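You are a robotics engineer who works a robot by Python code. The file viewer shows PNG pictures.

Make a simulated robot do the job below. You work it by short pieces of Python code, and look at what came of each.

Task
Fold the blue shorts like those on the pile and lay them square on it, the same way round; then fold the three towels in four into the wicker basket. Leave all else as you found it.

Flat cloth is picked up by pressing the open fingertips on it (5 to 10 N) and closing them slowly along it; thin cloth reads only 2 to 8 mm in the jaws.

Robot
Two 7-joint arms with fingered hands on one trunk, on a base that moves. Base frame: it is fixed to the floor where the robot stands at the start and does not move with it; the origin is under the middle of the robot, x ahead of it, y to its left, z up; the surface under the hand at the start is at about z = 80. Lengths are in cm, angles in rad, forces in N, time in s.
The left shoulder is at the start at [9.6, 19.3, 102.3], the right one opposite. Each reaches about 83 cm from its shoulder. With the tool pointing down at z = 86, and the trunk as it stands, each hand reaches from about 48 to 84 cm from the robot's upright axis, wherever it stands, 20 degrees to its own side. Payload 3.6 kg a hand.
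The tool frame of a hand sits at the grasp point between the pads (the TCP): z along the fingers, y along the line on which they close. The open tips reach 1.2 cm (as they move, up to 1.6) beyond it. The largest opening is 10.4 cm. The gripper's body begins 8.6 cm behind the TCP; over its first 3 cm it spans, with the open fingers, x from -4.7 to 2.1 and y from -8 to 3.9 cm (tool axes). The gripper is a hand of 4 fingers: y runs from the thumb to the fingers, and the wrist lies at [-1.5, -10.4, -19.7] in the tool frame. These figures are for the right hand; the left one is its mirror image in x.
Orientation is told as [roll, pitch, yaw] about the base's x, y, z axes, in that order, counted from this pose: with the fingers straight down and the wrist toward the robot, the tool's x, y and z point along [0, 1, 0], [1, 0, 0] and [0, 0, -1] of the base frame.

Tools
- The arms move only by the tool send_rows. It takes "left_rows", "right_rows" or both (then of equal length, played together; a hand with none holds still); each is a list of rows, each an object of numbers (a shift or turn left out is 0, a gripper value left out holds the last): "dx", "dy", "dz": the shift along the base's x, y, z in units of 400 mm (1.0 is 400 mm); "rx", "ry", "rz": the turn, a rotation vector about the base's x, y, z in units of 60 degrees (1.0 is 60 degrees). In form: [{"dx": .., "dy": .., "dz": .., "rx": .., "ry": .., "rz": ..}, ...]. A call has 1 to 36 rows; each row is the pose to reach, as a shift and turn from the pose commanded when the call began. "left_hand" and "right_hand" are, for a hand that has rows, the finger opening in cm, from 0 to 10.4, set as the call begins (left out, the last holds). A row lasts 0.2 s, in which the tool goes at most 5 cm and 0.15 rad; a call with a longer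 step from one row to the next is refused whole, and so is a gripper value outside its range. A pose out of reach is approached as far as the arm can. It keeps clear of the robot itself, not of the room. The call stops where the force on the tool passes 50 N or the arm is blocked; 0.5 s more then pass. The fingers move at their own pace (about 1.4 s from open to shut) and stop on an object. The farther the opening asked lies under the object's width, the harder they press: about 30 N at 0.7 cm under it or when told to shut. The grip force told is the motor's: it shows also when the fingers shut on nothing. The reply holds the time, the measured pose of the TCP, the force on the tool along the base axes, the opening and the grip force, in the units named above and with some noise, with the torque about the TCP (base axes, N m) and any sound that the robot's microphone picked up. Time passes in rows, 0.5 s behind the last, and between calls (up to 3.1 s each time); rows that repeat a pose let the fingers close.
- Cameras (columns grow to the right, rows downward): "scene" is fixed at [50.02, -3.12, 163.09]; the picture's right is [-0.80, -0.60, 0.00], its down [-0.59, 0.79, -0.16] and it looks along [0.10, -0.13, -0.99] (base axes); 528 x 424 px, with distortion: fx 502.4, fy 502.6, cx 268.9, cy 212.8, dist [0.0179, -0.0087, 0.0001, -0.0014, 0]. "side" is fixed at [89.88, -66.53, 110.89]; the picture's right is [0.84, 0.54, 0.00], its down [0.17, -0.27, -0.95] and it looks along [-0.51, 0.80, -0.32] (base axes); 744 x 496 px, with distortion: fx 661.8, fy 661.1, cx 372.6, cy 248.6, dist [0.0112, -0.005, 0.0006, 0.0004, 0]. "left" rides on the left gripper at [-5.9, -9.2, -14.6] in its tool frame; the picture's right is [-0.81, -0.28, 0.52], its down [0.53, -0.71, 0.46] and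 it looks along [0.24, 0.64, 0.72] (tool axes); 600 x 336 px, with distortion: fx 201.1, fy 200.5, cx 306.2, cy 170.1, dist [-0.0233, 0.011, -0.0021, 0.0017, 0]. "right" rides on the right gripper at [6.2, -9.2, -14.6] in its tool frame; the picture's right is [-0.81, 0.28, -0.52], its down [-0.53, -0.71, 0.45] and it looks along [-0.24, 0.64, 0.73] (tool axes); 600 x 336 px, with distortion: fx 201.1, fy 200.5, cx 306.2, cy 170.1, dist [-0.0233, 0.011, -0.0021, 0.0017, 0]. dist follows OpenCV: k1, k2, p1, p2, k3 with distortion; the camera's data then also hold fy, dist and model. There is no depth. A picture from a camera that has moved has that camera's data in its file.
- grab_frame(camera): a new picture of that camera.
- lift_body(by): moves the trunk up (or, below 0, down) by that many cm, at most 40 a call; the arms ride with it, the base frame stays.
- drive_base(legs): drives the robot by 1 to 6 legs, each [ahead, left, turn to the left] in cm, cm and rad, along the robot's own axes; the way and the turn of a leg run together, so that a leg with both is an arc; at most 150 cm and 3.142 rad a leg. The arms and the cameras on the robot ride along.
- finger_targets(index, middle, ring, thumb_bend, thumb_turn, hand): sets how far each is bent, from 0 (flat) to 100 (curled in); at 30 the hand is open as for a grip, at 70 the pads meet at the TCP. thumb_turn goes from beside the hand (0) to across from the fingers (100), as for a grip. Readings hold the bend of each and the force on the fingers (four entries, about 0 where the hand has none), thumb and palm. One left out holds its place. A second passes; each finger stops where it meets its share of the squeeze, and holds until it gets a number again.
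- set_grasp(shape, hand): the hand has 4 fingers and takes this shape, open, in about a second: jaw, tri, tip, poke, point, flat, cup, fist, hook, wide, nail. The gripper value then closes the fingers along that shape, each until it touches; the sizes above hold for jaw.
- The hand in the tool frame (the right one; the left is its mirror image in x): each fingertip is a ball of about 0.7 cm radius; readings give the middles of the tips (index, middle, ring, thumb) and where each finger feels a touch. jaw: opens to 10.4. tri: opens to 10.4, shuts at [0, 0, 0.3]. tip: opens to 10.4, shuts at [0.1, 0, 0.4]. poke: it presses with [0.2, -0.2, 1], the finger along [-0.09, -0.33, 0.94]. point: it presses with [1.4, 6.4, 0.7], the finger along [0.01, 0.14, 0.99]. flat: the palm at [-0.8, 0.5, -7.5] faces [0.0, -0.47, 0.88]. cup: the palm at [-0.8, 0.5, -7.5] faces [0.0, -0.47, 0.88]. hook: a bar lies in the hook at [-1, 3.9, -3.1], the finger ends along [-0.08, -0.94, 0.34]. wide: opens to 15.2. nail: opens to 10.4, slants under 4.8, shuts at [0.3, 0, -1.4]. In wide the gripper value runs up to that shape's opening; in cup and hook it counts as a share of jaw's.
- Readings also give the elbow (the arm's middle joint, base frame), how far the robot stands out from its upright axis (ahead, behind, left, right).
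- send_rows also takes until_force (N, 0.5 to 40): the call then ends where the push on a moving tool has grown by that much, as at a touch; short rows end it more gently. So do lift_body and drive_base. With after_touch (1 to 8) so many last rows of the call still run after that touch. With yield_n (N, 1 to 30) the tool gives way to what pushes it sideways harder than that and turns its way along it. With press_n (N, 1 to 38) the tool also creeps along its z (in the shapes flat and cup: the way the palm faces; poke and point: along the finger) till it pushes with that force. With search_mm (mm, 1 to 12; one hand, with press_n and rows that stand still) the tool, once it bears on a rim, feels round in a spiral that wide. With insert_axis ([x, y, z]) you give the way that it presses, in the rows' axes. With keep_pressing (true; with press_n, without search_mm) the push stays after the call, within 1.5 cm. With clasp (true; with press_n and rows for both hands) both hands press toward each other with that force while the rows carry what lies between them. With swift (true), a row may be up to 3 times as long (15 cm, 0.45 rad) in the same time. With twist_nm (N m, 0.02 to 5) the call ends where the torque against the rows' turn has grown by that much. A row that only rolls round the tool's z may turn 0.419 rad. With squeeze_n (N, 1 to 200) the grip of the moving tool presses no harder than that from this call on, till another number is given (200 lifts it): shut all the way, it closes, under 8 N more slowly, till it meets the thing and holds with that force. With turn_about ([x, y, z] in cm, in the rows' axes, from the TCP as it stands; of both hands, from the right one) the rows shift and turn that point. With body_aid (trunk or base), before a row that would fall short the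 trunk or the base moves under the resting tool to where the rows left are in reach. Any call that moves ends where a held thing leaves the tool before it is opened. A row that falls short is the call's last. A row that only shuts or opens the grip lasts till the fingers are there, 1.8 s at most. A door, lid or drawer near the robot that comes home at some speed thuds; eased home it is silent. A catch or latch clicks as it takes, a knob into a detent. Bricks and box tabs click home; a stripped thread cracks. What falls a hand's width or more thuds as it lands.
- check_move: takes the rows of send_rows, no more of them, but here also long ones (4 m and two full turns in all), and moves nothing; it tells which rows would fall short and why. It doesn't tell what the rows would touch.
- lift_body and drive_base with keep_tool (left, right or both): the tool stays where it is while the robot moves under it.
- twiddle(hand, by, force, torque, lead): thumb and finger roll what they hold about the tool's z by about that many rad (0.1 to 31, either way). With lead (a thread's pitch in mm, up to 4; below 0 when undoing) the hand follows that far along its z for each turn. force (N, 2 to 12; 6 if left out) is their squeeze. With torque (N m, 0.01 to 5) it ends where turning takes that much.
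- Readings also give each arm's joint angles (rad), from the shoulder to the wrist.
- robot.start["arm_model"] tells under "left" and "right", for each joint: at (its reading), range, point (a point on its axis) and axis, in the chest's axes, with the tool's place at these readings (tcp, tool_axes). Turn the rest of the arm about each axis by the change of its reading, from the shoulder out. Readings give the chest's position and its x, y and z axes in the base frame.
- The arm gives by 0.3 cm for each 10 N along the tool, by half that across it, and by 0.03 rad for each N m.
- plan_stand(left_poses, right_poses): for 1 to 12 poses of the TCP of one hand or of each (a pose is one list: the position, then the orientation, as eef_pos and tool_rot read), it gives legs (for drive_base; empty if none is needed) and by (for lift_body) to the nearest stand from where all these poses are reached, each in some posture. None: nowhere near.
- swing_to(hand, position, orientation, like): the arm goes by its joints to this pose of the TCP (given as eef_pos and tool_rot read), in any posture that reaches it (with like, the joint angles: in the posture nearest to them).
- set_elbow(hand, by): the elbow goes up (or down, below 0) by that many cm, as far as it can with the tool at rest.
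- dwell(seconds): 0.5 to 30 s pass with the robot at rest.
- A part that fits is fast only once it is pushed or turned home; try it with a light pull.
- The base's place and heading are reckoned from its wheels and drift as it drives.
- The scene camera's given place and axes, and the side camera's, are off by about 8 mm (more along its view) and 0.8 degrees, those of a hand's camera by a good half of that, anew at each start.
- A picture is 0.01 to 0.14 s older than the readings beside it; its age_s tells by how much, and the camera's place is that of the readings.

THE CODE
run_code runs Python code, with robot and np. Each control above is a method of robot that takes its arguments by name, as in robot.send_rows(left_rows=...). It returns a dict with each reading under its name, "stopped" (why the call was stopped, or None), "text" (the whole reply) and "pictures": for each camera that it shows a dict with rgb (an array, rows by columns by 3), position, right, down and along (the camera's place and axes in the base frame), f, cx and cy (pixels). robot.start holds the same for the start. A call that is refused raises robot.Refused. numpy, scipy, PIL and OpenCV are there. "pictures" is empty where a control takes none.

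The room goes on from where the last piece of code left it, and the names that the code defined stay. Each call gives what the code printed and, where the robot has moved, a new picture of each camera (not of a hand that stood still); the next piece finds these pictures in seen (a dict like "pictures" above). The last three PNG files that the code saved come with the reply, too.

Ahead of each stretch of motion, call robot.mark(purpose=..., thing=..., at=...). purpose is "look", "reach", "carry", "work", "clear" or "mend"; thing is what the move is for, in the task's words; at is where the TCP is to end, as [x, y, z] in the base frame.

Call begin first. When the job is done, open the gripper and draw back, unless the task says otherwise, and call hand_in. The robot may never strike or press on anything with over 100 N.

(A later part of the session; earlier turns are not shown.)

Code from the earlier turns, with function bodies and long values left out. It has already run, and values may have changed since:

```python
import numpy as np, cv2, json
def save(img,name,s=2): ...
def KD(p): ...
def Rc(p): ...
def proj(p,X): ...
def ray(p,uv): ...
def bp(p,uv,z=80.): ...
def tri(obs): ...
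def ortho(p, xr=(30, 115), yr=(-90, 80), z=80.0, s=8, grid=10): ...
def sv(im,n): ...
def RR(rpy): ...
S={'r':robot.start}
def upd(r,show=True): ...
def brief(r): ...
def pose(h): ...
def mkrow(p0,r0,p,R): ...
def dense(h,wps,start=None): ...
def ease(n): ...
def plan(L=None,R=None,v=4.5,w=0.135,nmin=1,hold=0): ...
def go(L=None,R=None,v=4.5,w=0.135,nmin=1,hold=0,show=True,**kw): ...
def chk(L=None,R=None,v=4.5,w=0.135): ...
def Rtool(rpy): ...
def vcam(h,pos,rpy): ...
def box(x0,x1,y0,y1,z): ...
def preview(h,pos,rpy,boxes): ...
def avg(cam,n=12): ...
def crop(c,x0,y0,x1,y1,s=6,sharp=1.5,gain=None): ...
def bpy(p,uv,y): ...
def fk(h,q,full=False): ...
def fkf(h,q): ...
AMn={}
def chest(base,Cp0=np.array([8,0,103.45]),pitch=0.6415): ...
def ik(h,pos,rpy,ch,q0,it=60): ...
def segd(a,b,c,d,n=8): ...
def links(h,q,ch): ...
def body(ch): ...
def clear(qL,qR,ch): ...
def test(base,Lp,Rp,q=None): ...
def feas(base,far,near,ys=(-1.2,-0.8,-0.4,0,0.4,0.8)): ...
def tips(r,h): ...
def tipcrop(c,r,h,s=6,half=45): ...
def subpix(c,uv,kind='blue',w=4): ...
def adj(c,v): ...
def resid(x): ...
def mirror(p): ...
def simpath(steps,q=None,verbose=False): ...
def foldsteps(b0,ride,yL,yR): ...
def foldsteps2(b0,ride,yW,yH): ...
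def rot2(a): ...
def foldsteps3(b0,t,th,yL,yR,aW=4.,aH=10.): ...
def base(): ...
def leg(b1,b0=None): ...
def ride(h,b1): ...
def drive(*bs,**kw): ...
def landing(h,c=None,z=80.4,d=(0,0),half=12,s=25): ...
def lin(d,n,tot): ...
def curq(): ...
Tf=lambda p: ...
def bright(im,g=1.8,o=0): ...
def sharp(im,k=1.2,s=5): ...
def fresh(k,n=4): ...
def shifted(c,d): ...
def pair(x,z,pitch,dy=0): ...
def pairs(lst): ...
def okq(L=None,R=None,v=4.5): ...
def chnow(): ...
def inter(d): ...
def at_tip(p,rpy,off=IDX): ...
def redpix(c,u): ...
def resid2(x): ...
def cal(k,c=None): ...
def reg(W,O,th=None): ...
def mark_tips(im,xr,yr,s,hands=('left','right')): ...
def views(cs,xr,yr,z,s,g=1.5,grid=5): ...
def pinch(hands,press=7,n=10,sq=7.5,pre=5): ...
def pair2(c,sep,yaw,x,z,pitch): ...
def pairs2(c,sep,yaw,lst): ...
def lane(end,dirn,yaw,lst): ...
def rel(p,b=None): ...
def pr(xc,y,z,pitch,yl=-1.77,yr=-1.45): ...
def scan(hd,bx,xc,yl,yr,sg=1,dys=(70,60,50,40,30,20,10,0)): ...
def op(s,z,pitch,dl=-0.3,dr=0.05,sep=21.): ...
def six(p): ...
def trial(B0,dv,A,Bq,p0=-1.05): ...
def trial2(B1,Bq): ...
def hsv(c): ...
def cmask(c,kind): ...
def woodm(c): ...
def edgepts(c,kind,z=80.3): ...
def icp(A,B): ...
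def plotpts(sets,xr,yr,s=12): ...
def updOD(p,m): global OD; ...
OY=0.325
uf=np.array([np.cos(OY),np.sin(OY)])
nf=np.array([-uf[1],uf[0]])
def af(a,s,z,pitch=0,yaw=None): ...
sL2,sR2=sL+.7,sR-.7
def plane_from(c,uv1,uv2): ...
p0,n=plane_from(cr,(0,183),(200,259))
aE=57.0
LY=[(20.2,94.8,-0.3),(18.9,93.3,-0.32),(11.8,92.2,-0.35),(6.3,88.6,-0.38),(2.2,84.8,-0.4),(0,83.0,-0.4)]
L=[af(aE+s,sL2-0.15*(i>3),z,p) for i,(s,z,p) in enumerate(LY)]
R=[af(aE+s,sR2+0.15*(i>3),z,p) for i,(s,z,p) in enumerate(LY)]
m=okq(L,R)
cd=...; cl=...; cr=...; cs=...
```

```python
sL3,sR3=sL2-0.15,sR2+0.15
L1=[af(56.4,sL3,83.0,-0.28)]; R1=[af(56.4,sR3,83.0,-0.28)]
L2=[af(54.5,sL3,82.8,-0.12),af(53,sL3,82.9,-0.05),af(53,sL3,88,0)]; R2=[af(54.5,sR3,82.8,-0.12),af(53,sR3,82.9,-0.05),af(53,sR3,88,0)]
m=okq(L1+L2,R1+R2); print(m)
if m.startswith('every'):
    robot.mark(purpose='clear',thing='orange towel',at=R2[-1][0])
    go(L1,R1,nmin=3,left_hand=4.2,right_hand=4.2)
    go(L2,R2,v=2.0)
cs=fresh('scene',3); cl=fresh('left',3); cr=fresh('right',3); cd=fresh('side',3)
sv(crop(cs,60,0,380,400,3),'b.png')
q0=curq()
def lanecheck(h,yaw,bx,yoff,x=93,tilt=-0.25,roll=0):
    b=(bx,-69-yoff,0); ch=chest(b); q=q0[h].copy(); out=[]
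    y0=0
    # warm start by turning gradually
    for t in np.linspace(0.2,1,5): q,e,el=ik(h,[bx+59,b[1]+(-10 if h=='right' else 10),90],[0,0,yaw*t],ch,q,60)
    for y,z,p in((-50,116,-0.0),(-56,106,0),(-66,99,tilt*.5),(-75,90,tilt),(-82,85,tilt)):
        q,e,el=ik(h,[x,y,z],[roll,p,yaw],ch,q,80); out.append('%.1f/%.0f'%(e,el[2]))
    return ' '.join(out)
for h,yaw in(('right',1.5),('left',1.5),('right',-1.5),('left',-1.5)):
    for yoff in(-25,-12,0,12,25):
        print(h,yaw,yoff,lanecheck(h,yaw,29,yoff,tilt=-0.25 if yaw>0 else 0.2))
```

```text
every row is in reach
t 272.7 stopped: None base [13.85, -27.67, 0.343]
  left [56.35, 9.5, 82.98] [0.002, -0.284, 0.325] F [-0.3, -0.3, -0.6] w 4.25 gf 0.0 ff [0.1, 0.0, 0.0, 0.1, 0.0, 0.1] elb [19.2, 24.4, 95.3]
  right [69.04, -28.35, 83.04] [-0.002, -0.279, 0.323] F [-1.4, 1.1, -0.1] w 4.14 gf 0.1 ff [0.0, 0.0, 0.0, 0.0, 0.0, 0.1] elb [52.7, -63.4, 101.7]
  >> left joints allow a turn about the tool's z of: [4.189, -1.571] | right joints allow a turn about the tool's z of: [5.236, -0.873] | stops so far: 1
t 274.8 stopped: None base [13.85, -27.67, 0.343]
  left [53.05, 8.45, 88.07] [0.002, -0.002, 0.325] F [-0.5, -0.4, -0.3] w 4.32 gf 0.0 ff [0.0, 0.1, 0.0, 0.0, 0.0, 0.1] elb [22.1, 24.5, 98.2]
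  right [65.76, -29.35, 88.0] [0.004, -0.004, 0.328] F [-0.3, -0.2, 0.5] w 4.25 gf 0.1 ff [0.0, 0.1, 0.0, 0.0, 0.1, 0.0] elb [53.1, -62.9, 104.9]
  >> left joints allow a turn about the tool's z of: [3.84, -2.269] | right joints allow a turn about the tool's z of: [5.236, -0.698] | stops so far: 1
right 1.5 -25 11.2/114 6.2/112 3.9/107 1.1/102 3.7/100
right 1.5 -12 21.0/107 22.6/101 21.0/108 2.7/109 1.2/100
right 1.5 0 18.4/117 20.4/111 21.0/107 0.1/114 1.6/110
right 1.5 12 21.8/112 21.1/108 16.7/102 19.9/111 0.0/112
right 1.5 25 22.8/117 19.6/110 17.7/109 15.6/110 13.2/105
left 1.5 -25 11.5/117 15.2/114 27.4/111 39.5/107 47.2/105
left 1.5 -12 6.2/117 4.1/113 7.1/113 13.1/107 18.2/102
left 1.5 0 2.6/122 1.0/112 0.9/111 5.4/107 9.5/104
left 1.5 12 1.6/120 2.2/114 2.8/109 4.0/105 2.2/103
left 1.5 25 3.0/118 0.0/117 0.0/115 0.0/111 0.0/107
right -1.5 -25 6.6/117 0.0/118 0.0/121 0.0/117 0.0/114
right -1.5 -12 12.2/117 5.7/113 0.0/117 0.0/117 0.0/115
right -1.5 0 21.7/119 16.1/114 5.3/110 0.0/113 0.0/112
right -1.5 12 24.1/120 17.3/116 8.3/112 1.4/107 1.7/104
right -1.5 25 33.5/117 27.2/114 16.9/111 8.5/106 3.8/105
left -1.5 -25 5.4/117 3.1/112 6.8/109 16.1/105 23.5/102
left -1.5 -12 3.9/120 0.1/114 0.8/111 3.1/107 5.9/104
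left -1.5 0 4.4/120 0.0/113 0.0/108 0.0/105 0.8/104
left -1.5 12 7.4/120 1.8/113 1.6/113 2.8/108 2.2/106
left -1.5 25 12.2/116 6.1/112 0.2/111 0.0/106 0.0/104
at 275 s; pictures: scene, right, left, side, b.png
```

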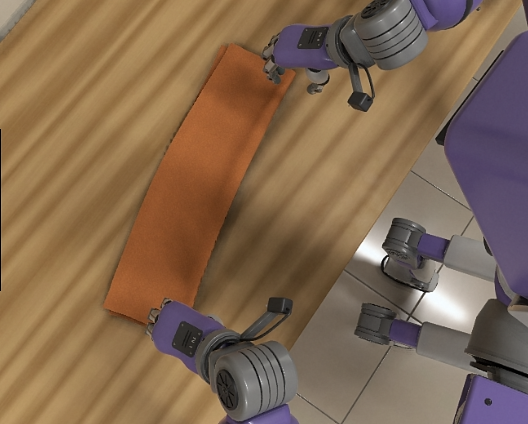

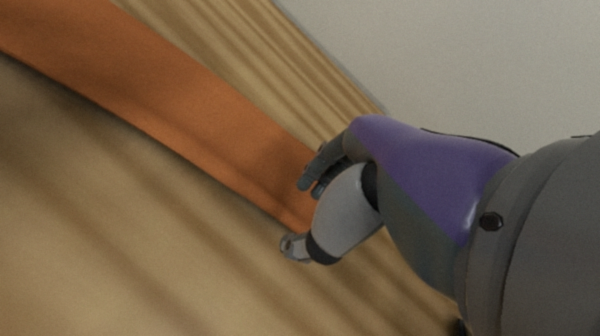

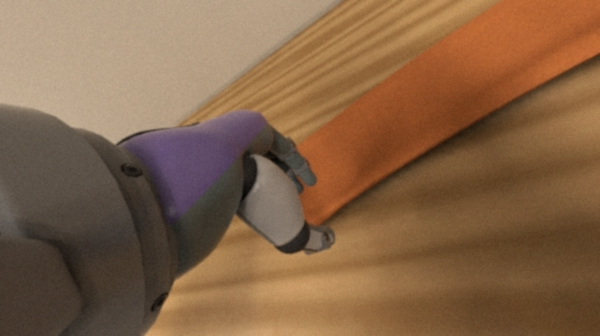

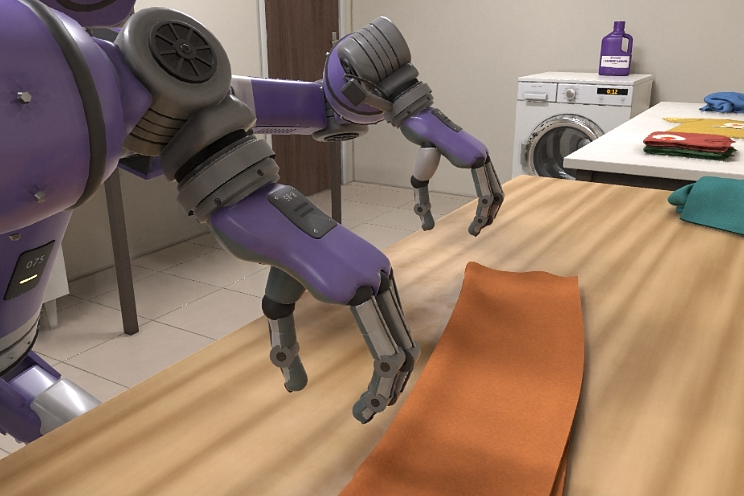

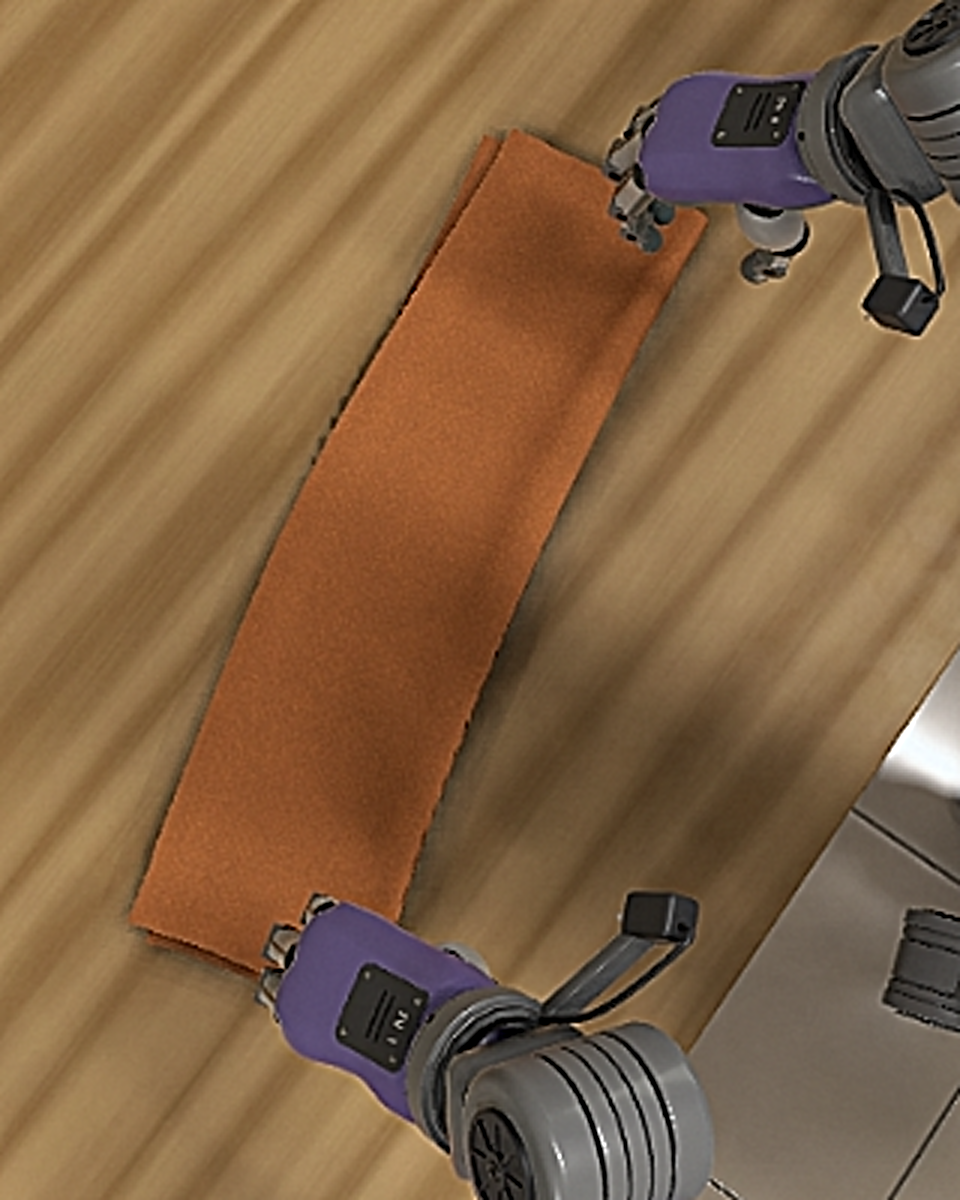

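```python
cs=fresh('scene',6)
def af_img(c,ar,sr,z,s=14):
    A_=ar[1]-np.arange(int((ar[1]-ar[0])*s))/s; S_=sr[1]-np.arange(int((sr[1]-sr[0])*s))/s
    SS,AA=np.meshgrid(S_,A_); Pw=AA.ravel()[:,None]*uf+SS.ravel()[:,None]*nf
    uv=proj(c,np.c_[Pw,np.full(len(Pw),z)]).astype(np.float32)
    im=cv2.remap(c['rgb'],uv[:,0].reshape(AA.shape),uv[:,1].reshape(AA.shape),cv2.INTER_CUBIC); ov=im.copy()
    for x in np.arange(np.ceil(ar[0]/5)*5,ar[1],5): r=int((ar[1]-x)*s); cv2.line(ov,(0,r),(im.shape[1],r),(255,255,255)); cv2.putText(ov,'%g'%x,(2,r-2),0,.5,(255,255,0))
    for y in np.arange(np.ceil(sr[0]/5)*5,sr[1],5): r=int((sr[1]-y)*s); cv2.line(ov,(r,0),(r,im.shape[0]),(255,255,255)); cv2.putText(ov,'%g'%y,(r+2,12),0,.5,(0,255,255))
    return cv2.addWeighted(im,.55,ov,.45,0)
sv(np.vstack([af_img(c,(48,78),(-60,5),81.0,18) for c in(cs,cd)]),'a.png')
def lanecheck2(h,yaw,b,x,tilt):
    ch=chest(b); q=q0[h].copy(); out=[]
    for t in np.linspace(0.2,1,5): q,e,el=ik(h,rel([59,5,90],b),[0,0,b[2]+(yaw-b[2])*t],ch,q,60)
    for y,z,p in((-45,118,-0.2),(-53,117,-0.1),(-54,106,0),(-63,99,tilt*.5),(-72,90,tilt),(-79,85,tilt)):
        q,e,el=ik(h,[x,y,z],[0,p,yaw],ch,q,80); out.append('%.1f/%.0f/%.1f'%(e,el[2],q[3]))
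    return ' '.join(out)
for b in[(29,-62,-0.3),(29,-68,-0.3),(29,-62,-0.45),(29,-56,-0.45),(29,-66,-0.15)]:
    for x in(94,97): print(b,x,lanecheck2('left',-1.5,b,x,0.3))
```

```text
(29, -62, -0.3) 94 2.8/120/0.4 0.6/119/0.2 0.0/110/0.9 0.0/109/1.0 0.0/106/0.9 0.0/104/0.6
(29, -62, -0.3) 97 4.2/120/0.4 3.2/121/0.4 0.0/110/0.6 0.0/106/0.8 0.0/104/0.6 0.9/105/0.2
(29, -68, -0.3) 94 3.4/119/0.2 1.7/120/0.1 2.8/116/0.0 4.8/113/0.0 4.6/108/0.0 3.1/105/0.0
(29, -68, -0.3) 97 5.9/120/0.4 3.7/120/0.4 0.0/112/0.5 0.0/108/0.9 0.0/105/0.8 0.0/103/0.6
(29, -62, -0.45) 94 1.2/118/0.4 0.0/118/0.5 0.0/112/1.1 0.0/112/1.2 0.0/110/1.1 0.0/107/1.0
(29, -62, -0.45) 97 3.4/117/0.0 1.6/118/0.0 2.5/116/0.0 3.9/113/0.0 3.0/108/0.0 1.3/105/0.0
(29, -56, -0.45) 94 0.0/117/0.4 0.0/116/0.6 0.0/109/1.1 0.0/108/1.1 0.0/105/1.0 0.0/104/0.6
(29, -56, -0.45) 97 2.2/121/0.4 1.0/119/0.2 0.0/109/0.9 0.0/107/0.9 0.0/105/0.7 0.9/105/0.2
(29, -66, -0.15) 94 4.7/116/0.1 3.1/117/0.0 1.3/116/0.0 2.6/113/0.0 1.7/108/0.0 0.0/106/0.0
(29, -66, -0.15) 97 6.7/116/0.0 5.4/116/0.0 0.8/114/0.2 0.0/109/0.4 0.4/107/0.2 2.6/103/0.0
at 275 s; pictures: a.png
```

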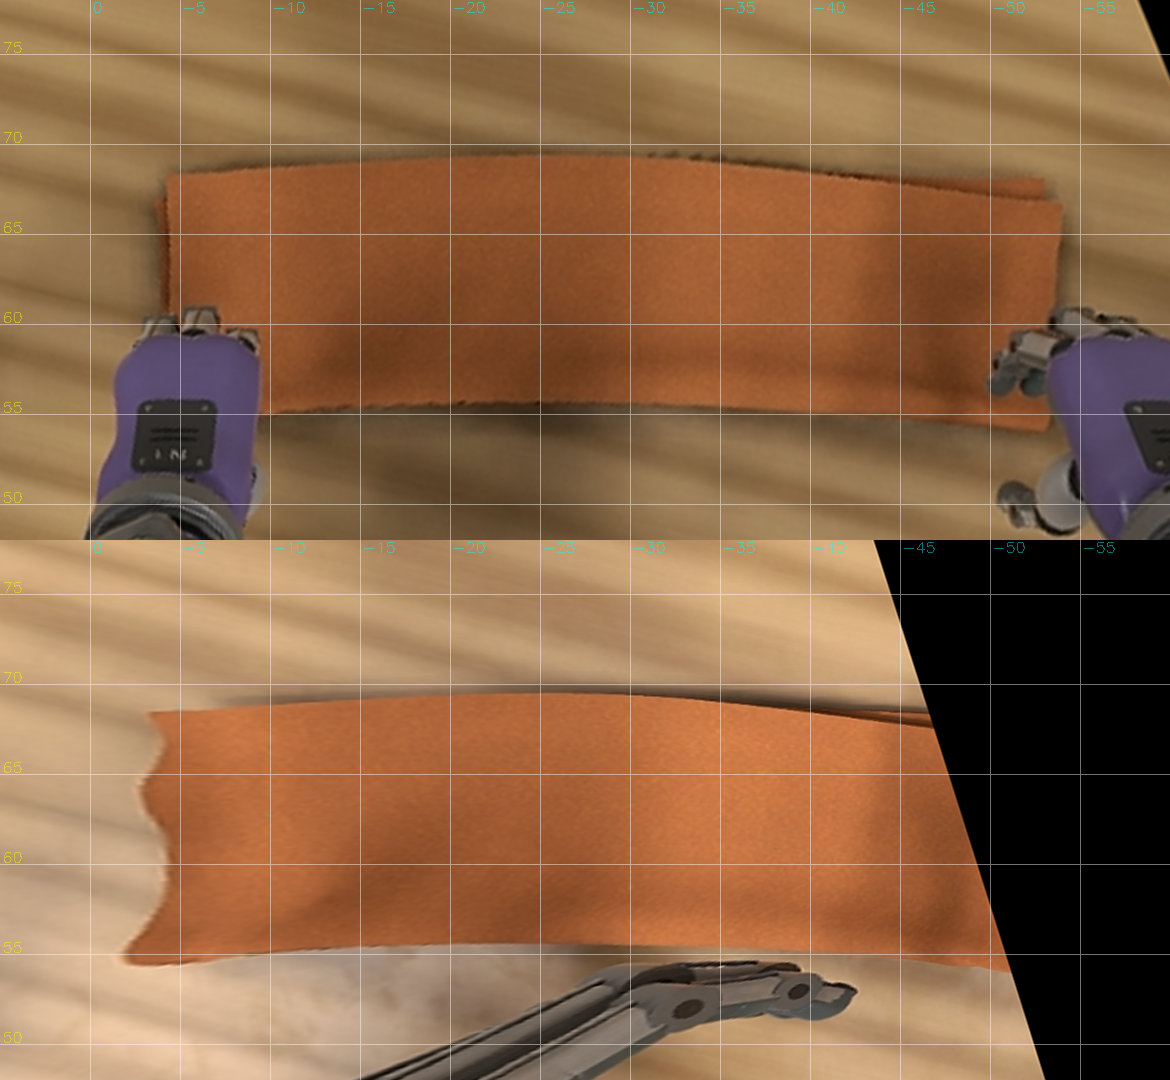

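```python
YW=OY-np.pi/2
L=[af(57,-16,90,0,OY-0.7),af(61.5,-26.5,87.5,0,YW+0.1),af(62.1,-27.9,83.0,0,YW)]
R=[(rel([51,-23,95]),[0,0,0.33]),(rel([50,-24,102]),[0,-0.15,0.45])]
m=okq(L,R); print(m)
if m.startswith('every'):
    robot.mark(purpose='reach',thing='orange towel',at=L[-1][0])
    go(L,R,left_hand=5.6)
    robot.mark(purpose='work',thing='orange towel',at=af(62.1,-27.9,92)[0])
    pinch(['left'],pre=4,n=10)
    go([af(62.1,-27.9,92,0,YW)],v=2.5,squeeze_n=24,left_hand=0)
cs=fresh('scene',3); cl=fresh('left',3); cr=fresh('right',3); cd=fresh('side',3)
sv(np.vstack([crop(cl,0,0,600,336,1.6),crop(cr,0,0,600,336,1.6)]),'a.png')
```

```text
every row is in reach
t 278.0 stopped: None base [13.85, -27.67, 0.343]
  left [67.75, -6.64, 82.91] [0.002, 0.0, -1.243] F [-0.5, -0.2, -0.2] w 5.47 gf 0.0 ff [0.0, 0.0, 0.0, 0.0, 0.1, 0.0] elb [39.8, 13.5, 94.29]
  right [69.06, -33.49, 101.97] [-0.004, -0.143, 0.448] F [-1.2, 0.5, 0.3] w 4.25 gf 0.1 ff [0.0, 0.1, 0.0, 0.0, 0.0, 0.0] elb [50.0, -65.4, 107.5]
  >> left joints allow a turn about the tool's z of: [1.047, -3.84] | right joints allow a turn about the tool's z of: [1.396, -0.524] | stops so far: 1
pressed [('left', [67.78, -6.57, 81.87], [-0.8, -0.4, 1.3])]
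t 282.5 stopped: None base [13.85, -27.66, 0.343]
  left [67.77, -6.64, 81.78] [-0.002, 0.0, -1.241] F [-0.3, -1.0, 6.5] w 0.0 gf 7.4 ff [0.0, 0.1, 0.1, 0.0, 0.0, 0.0] elb [39.7, 13.4, 93.7]
  right [69.04, -33.49, 101.96] [-0.004, -0.143, 0.448] F [-1.6, 0.4, 0.2] w 4.25 gf 0.0 ff [0.0, 0.1, 0.1, 0.0, 0.0, 0.0] elb [50.0, -65.4, 107.5]
  >> left joints allow a turn about the tool's z of: [1.047, -3.84] | stops so far: 1
t 284.1 stopped: None base [13.85, -27.67, 0.343]
  left [67.7, -6.52, 91.7] [-0.005, 0.0, -1.25] F [-0.7, -0.3, -0.6] w 0.0 gf 23.9 ff [0.0, 0.0, 0.0, 0.0, 0.1, 0.0] elb [41.4, 12.7, 98.8]
  right [69.06, -33.48, 101.95] [-0.004, -0.143, 0.448] F [-1.2, 0.4, 0.4] w 4.25 gf 0.0 ff [0.0, 0.0, 0.0, 0.1, 0.1, 0.0] elb [50.0, -65.4, 107.5]
  >> left joints allow a turn about the tool's z of: [0.873, -3.491] | stops so far: 1
at 284 s; pictures: scene, right, left, side, a.png
```

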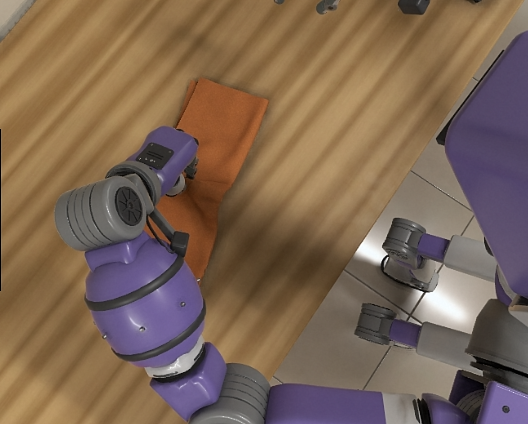

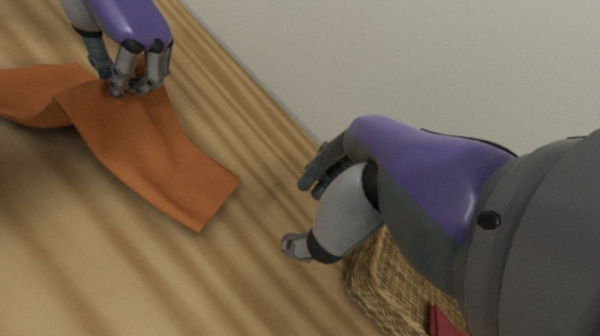

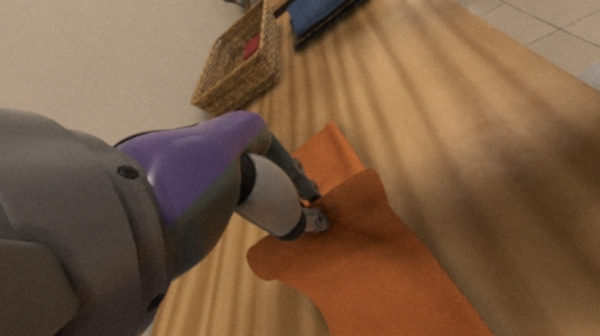

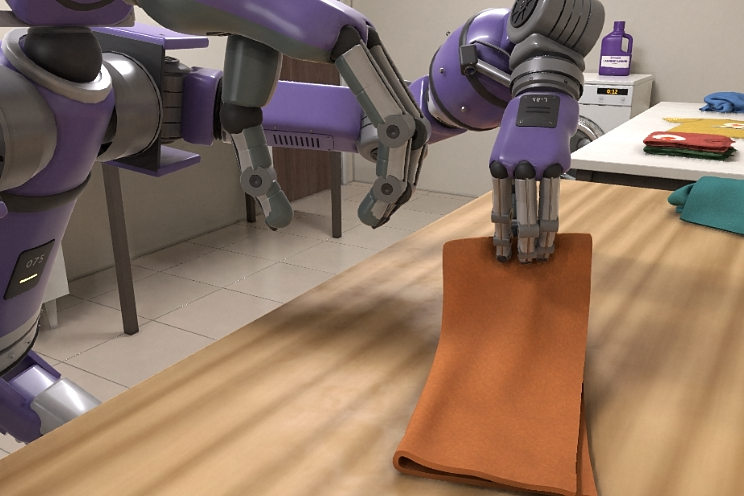

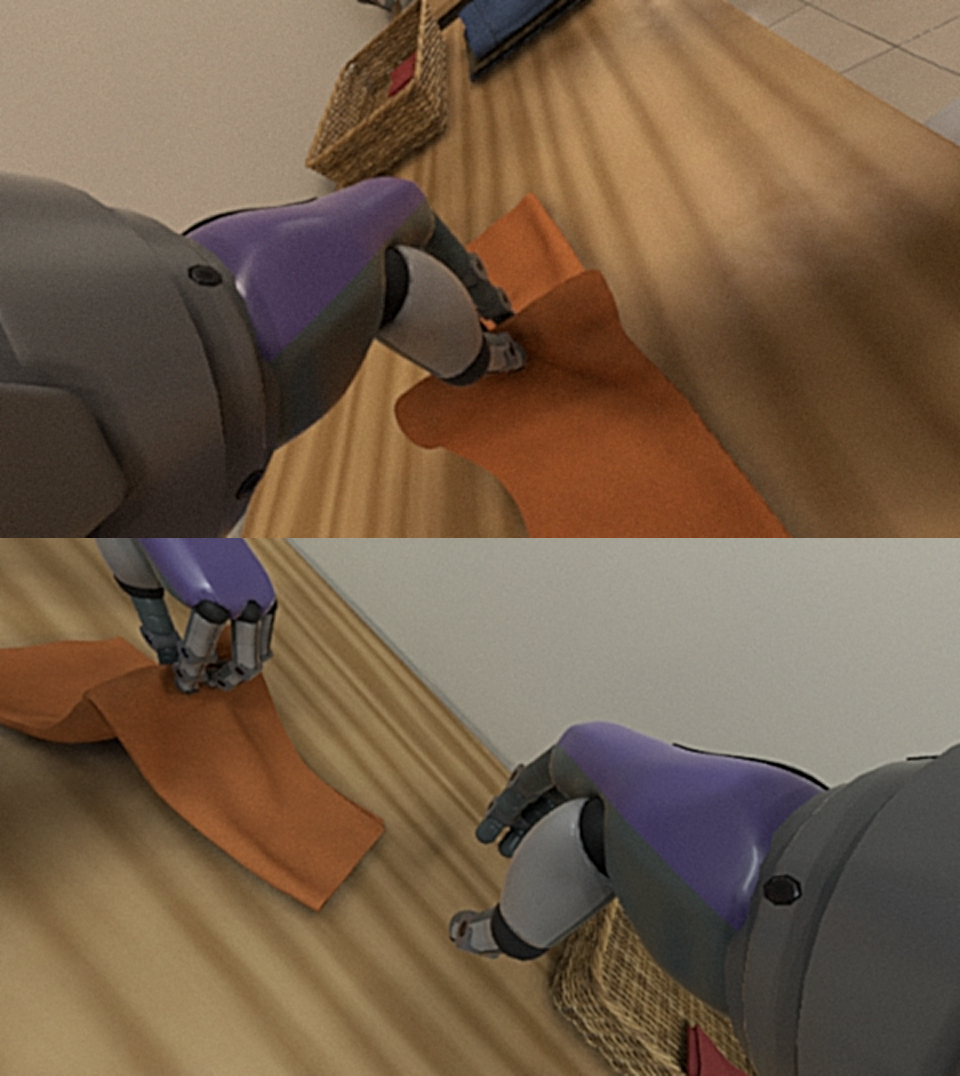

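```python
cl_b,cr_b=cl,cr
robot.mark(purpose='carry',thing='orange towel',at=af(62.1,-27.9,109)[0])
L=[af(62.1,-27.9,109,0,YW)]
m=okq(L); print(m)
if m.startswith('every'): go(L,v=3.5)
cs=fresh('scene',3); cl=fresh('left',3); cr=fresh('right',3); cd=fresh('side',3)
sv(np.vstack([crop(cl,0,0,600,336,1.6),crop(cr,0,0,600,336,1.6)]),'a.png')
sv(views([cl_b,cl,cr],(75,120),(-100,-40),90,9,1.3),'b.png')
```

```text
every row is in reach
t 286.1 stopped: None base [13.85, -27.67, 0.343]
  left [67.77, -6.6, 108.92] [0.004, 0.003, -1.243] F [-0.4, -0.5, -0.4] w 0.0 gf 24.0 ff [0.0, 0.0, 0.0, 0.0, 0.0, 0.1] elb [43.1, 8.1, 111.3]
  right [69.05, -33.45, 101.99] [-0.004, -0.143, 0.448] F [-1.0, -0.2, 0.4] w 4.25 gf 0.1 ff [0.0, 0.0, 0.0, 0.1, 0.0, 0.1] elb [49.8, -65.5, 107.9]
  >> left joints allow a turn about the tool's z of: [0.349, -2.793] | stops so far: 1
at 287 s; pictures: scene, left, side, a.png, b.png
```

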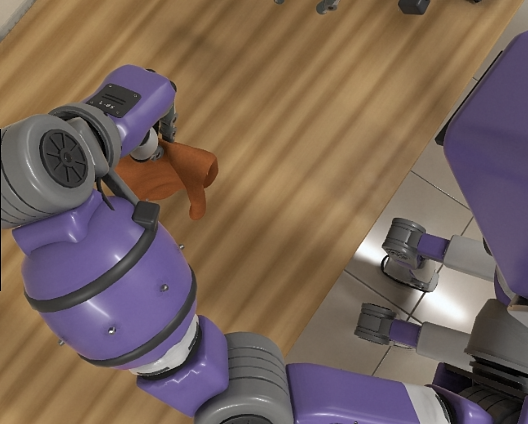

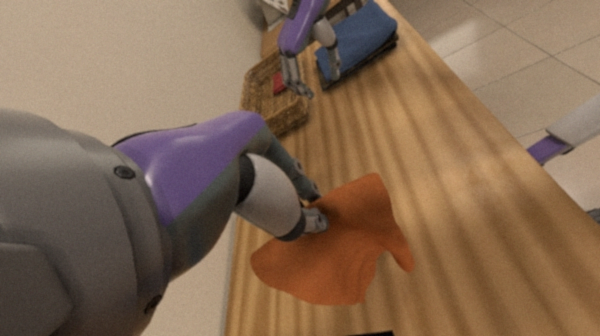

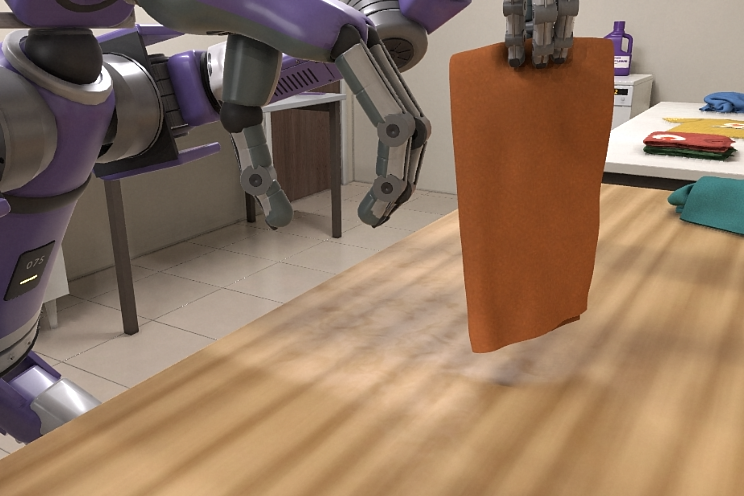

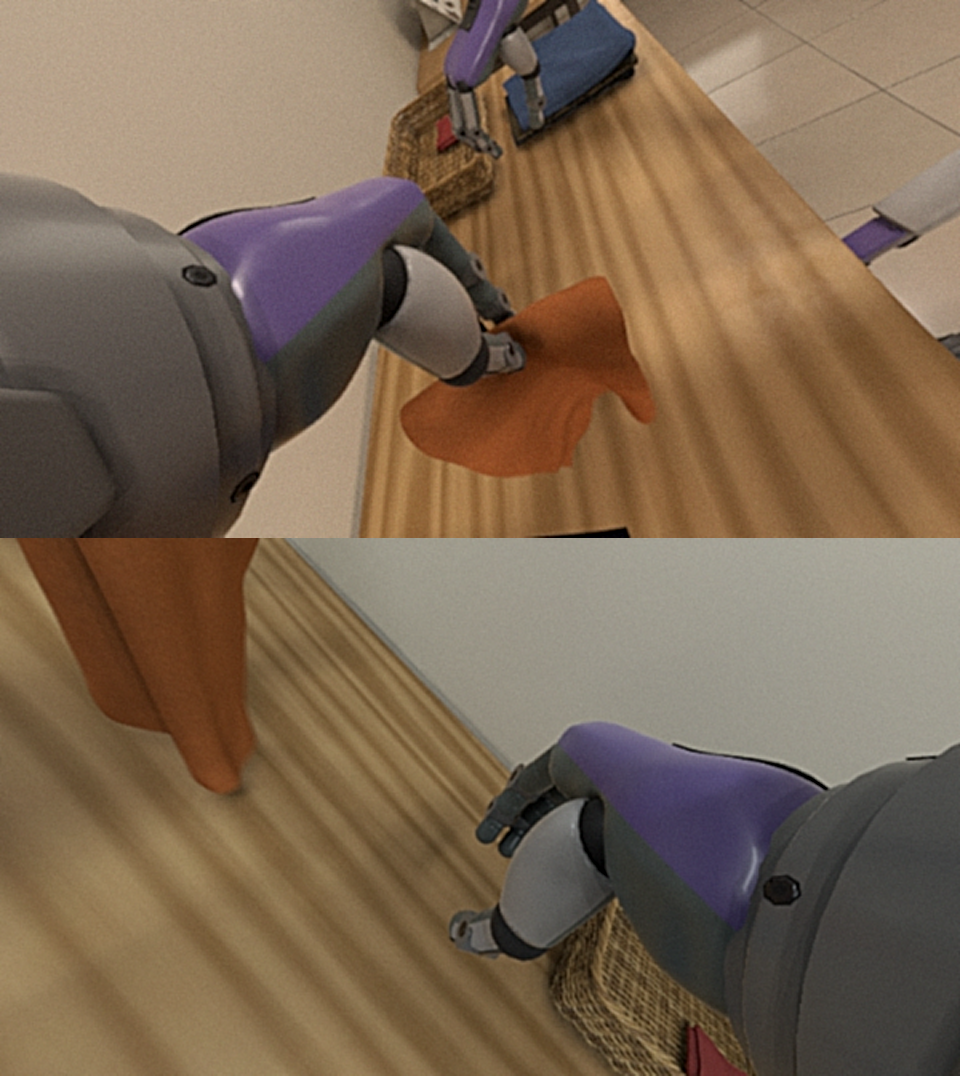

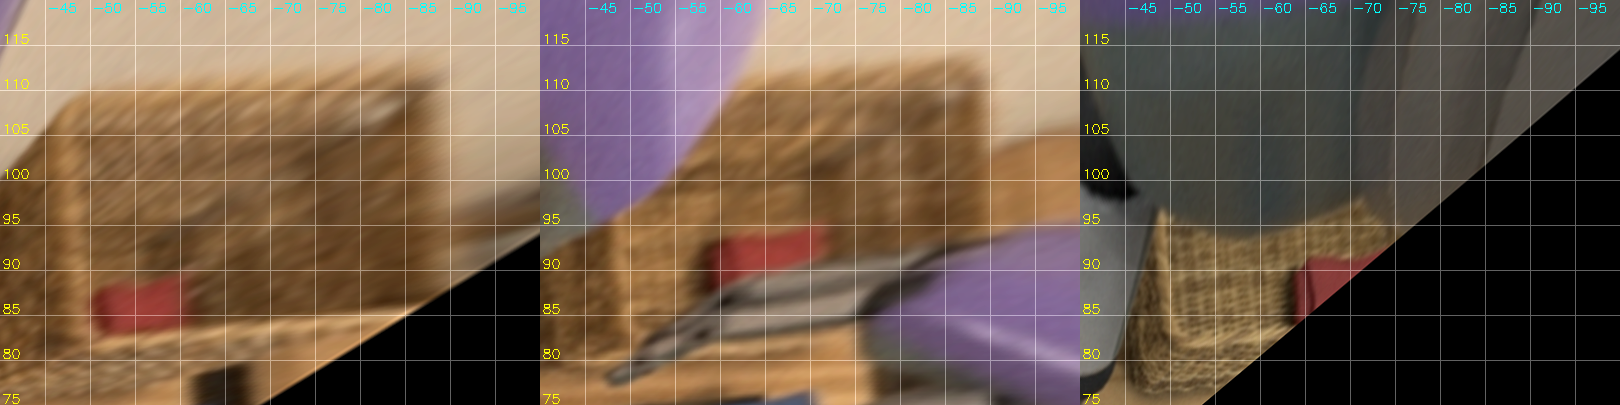

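```python
p0=pose('left')[0]
for nm,o in(('fin near',[(cd,(480,351)),(cr,(140,160))]),('fin far',[(cd,(586,312)),(cr,(159,132))]),('thumb near',[(cs,(197,218)),(cl,(409,268)),(cr,(62,113))]),('thumb far',[(cs,(145,199)),(cl,(357,295))])):
    X,e=tri(o); d=X-p0; print(nm,X.round(1),'da %.1f ds %.1f dz %.1f'%(d[:2]@uf,d[:2]@nf,d[2]),e)
sv(np.hstack([crop(cs,100,120,240,240,6),crop(cd,430,240,620,360,6)]),'a.png')
sv(np.hstack([crop(cl,230,160,430,320,4),crop(cr,0,10,200,170,4,gain=(0,1.6))]),'b.png')
```

```text
fin near [ 67.6 -12.1  83.5] da -1.9 ds -5.1 dz -25.5 [array([-5.2,  3.6]), array([ 1.3, -3.5])]
fin far [73.4 -7.3 85.6] da 5.1 ds -2.5 dz -23.3 [array([-24.9,  18.5]), array([  7. , -14.2])]
thumb near [63.4 -2.8 84. ] da -2.9 ds 5.0 dz -24.9 [array([ 1.3, -0.3]), array([3.2, 1.2]), array([ 5.8, -0.7])]
thumb far [ 62.5   0.3 114. ] da -2.8 ds 8.2 dz 5.1 [array([ 0.1, -0.2]), array([0.3, 0.7])]
at 287 s; pictures: a.png, b.png
```

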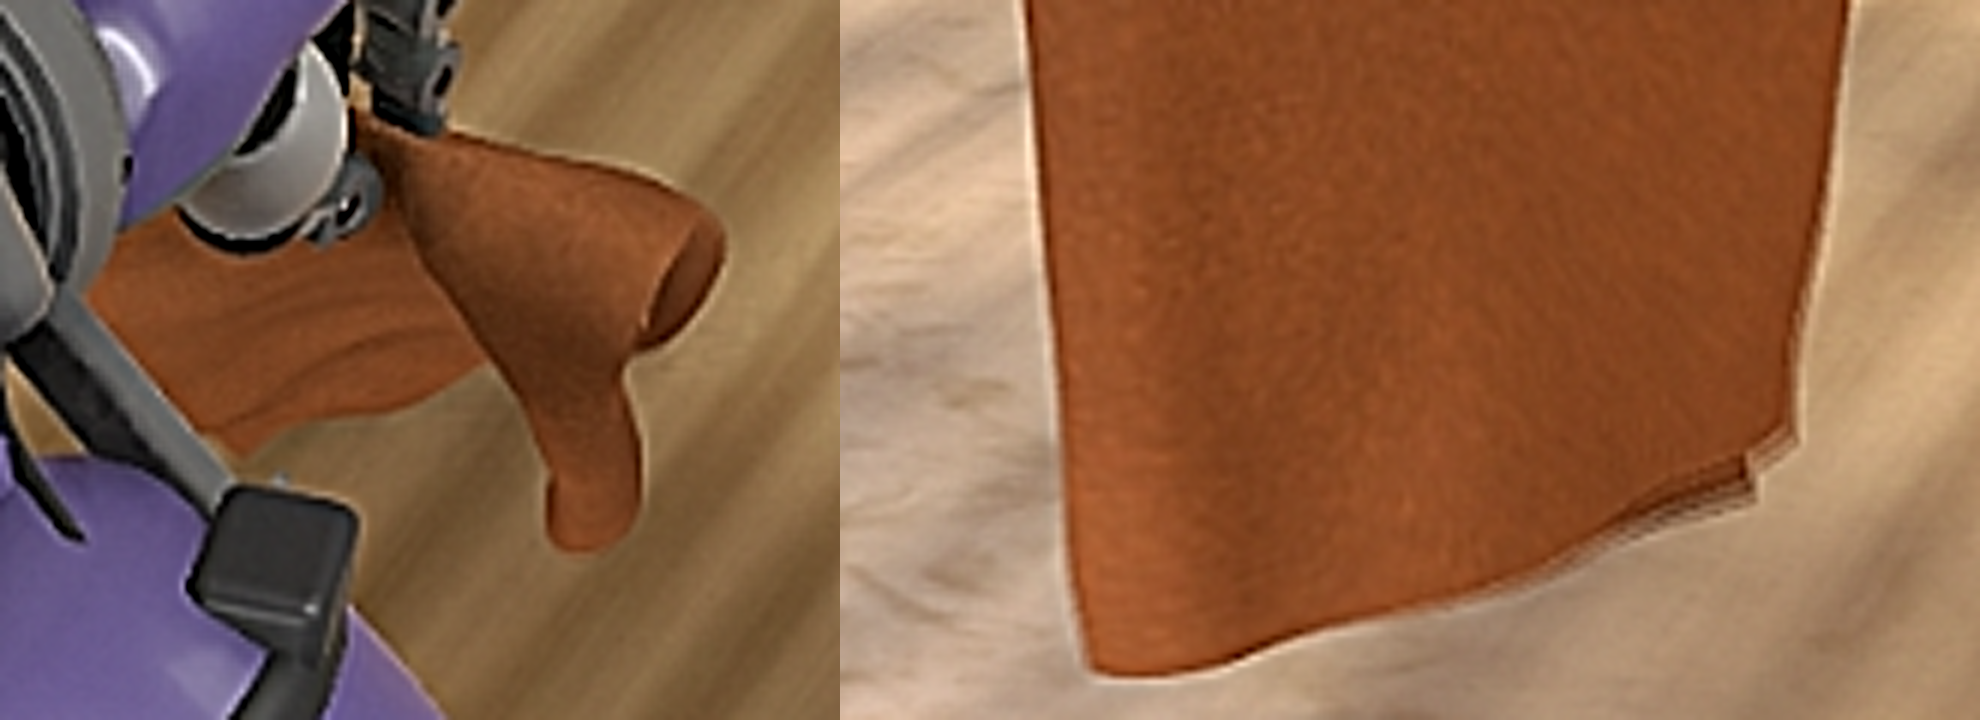

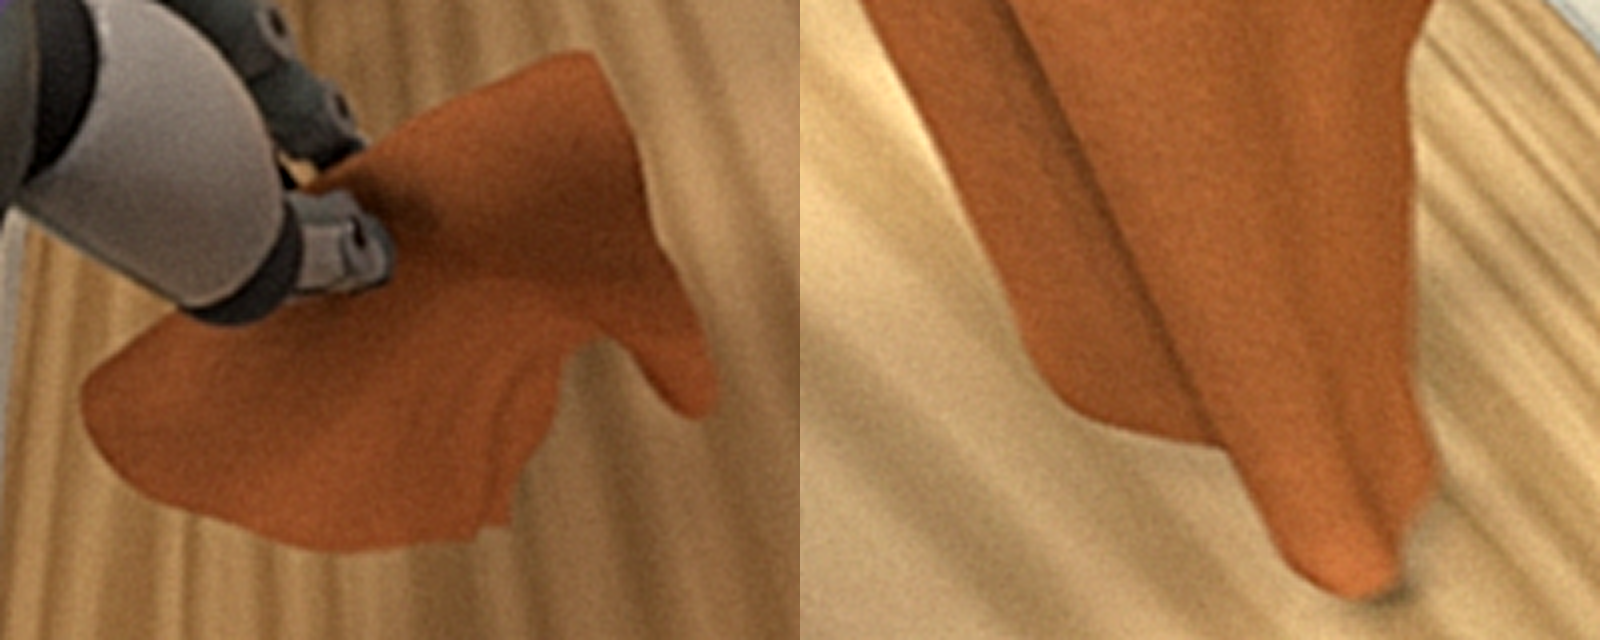

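```python
q0=curq(); Bb=np.array([28,-62.5,-0.45]); Hs=np.array([92,-39.]); yB=-np.pi/2+0.09
relH=rot2(-Bb[2])@(Hs-Bb[:2]); h2=pose('left')[1][2]-(yB-Bb[2]); B2=np.r_[pose('left')[0][:2]-rot2(h2)@relH,h2]; print(relH,B2)
b0=base(); Rrel=rot2(-b0[2])@(pose('right')[0][:2]-b0[:2])
def Rr(b): return np.r_[rel([*Rrel,102],b),0,-0.143,b[2]+0.105]
st=[(b0+(B2-b0)*t,np.r_[pose('left')[0],pose('left')[1]],Rr(b0+(B2-b0)*t)) for t in(0.25,.5,.75,1)]
dB=np.array([0.09,-0.996]); rim=np.array([93.5,-48.3])
for s,z,p in((-9,109,0),(0,105,0.1),(8,97,0.25),(14,91,0.3),(24,88.5,0.3),(31,85.5,0.3),(34,85,0.1)):
    st.append((Bb,np.r_[rim+dB*s,z,0,p,yB],Rr(Bb)))
q=dict(q0)
for bb,Lp,Rp in st:
    ch=chest(bb); e=[]; els=[]
    for h,p in(('left',Lp),('right',Rp)):
        q[h],e_,el=ik(h,p[:3],p[3:],ch,q[h],60); e.append(e_); els.append(el)
    print(np.round(bb,1),np.round(Lp[:3]),np.round(e,1),np.round(clear(q['left'],q['right'],ch),1),np.round(els).tolist(),np.round(q['left'],1))
print(AMn['left']['rg'].T)
```

```text
[47.4069245  48.99830109] [ 11.10669235 -44.51463525  -0.21220367]
[ 13.2 -31.9   0.2] [ 68.  -7. 109.] [0. 0.] [26.5 14.2] [[44.0, 6.0, 110.0], [44.0, -74.0, 108.0]] [ 2.4  0.5 -0.9  1.   1.8 -1.9 -0.7]
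[ 12.5 -36.1   0.1] [ 68.  -7. 109.] [0. 0.] [26.5 14.2] [[44.0, 4.0, 110.0], [37.0, -82.0, 108.0]] [ 2.4  0.7 -0.9  1.   1.8 -1.9 -0.8]
[ 11.8 -40.3  -0.1] [ 68.  -7. 109.] [0. 0.] [26.5 14.2] [[44.0, -0.0, 110.0], [29.0, -90.0, 108.0]] [ 2.5  0.9 -1.   0.9  1.8 -2.  -0.9]
[ 11.1 -44.5  -0.2] [ 68.  -7. 109.] [0. 0.] [26.5 14.2] [[43.0, -5.0, 113.0], [22.0, -96.0, 108.0]] [ 2.9  1.1 -1.5  0.7  2.  -2.  -1.1]
[ 28.  -62.5  -0.4] [ 93. -39. 109.] [0. 0.] [26.5 14.2] [[69.0, -32.0, 113.0], [26.0, -115.0, 108.0]] [ 2.9  1.1 -1.6  0.7  2.  -2.  -1.1]
[ 28.  -62.5  -0.4] [ 94. -48. 105.] [0. 0.] [26.5 14.2] [[70.0, -33.0, 111.0], [26.0, -115.0, 108.0]] [ 2.7  1.1 -1.6  1.   2.  -1.8 -0.9]
[ 28.  -62.5  -0.4] [ 94. -56.  97.] [0. 0.] [26.5 14.2] [[72.0, -36.0, 110.0], [26.0, -115.0, 108.0]] [ 2.6  1.  -1.6  1.2  2.  -1.6 -0.7]
[ 28.  -62.5  -0.4] [ 95. -62.  91.] [0. 0.] [26.5 14.2] [[74.0, -39.0, 108.0], [26.0, -115.0, 108.0]] [ 2.5  0.9 -1.7  1.2  1.9 -1.5 -0.7]
[ 28.  -62.5  -0.4] [ 96. -72.  88.] [0. 0.] [26.5 14.2] [[76.0, -48.0, 108.0], [26.0, -115.0, 108.0]] [ 2.4  0.6 -1.7  1.   1.9 -1.4 -0.6]
[ 28.  -62.5  -0.4] [ 96. -79.  86.] [0. 0.] [26.5 14.2] [[75.0, -56.0, 106.0], [26.0, -115.0, 108.0]] [ 2.3  0.3 -1.7  0.7  1.9 -1.3 -0.7]
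[ 28.  -62.5  -0.4] [ 97. -82.  85.] [0. 0.] [26.5 14.2] [[76.0, -54.0, 104.0], [26.0, -115.0, 108.0]] [ 2.3  0.4 -1.6  0.8  2.  -1.2 -0.7]
[[-1.15192 -0.40143 -2.56563  0.03491 -2.86234 -2.00713 -3.00197]
 [ 2.96706  2.56563  2.56563  2.51327  2.86234  2.00713  3.00197]]
at 287 s; pictures: none, as the robot has not moved
```

```python
Bb=np.array([28,-61.3,-0.45]); Hs=np.array([92,-41.5])
relH=rot2(-Bb[2])@(Hs-Bb[:2]); h2=pose('left')[1][2]-(yB-Bb[2]); B2=np.r_[pose('left')[0][:2]-rot2(h2)@relH,h2]; print(relH,B2)
robot.mark(purpose='carry',thing='orange towel',at=[*Hs,109])
drive(B2,keep_tool='left')
if S['r']['stopped'] is None:
    drive(Bb)
cl=fresh('left',4); cr=fresh('right',4)
sv(np.vstack([crop(cl,0,0,600,336,1.8),crop(cr,0,0,600,336,1.8,gain=(0,1.3))]),'a.png')
sv(np.vstack([views([cl,cr],(75,120),(-100,-35),90,11,1.3),views([cl,cr],(75,120),(-100,-35),82,11,1.3)]),'b.png')
```

```text
[49.01629698 45.66664681] [ 10.23511465 -40.91875534  -0.21220367]
t 291.8 stopped: None base [10.42, -41.1, -0.217]
  left [67.85, -6.97, 108.94] [0.003, 0.005, -1.248] F [-0.8, -0.1, -0.8] w 0.0 gf 24.2 ff [0.1, 0.0, 0.0, 0.0, 0.0, 0.0] elb [44.0, -1.6, 110.4]
  right [53.88, -75.09, 101.98] [-0.003, -0.143, -0.108] F [-0.6, 0.3, 0.2] w 4.25 gf 0.1 ff [0.0, 0.0, 0.0, 0.1, 0.0, 0.0] elb [20.6, -92.1, 107.9]
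  >> stops so far: 1
t 294.1 stopped: None base [27.9, -61.39, -0.452]
  left [91.86, -41.82, 108.91] [0.002, 0.005, -1.482] F [-0.8, 0.2, -0.9] w 0.0 gf 23.9 ff [0.0, 0.0, 0.0, 0.1, 0.0, 0.1] elb [69.9, -31.1, 110.4]
  right [62.41, -104.82, 101.96] [-0.003, -0.143, -0.344] F [-0.5, 0.8, 0.1] w 4.25 gf 0.1 ff [0.0, 0.0, 0.1, 0.0, 0.1, 0.0] elb [26.1, -113.6, 107.9]
  >> stops so far: 1
at 294 s; pictures: scene, right, left, side, a.png, b.png
```

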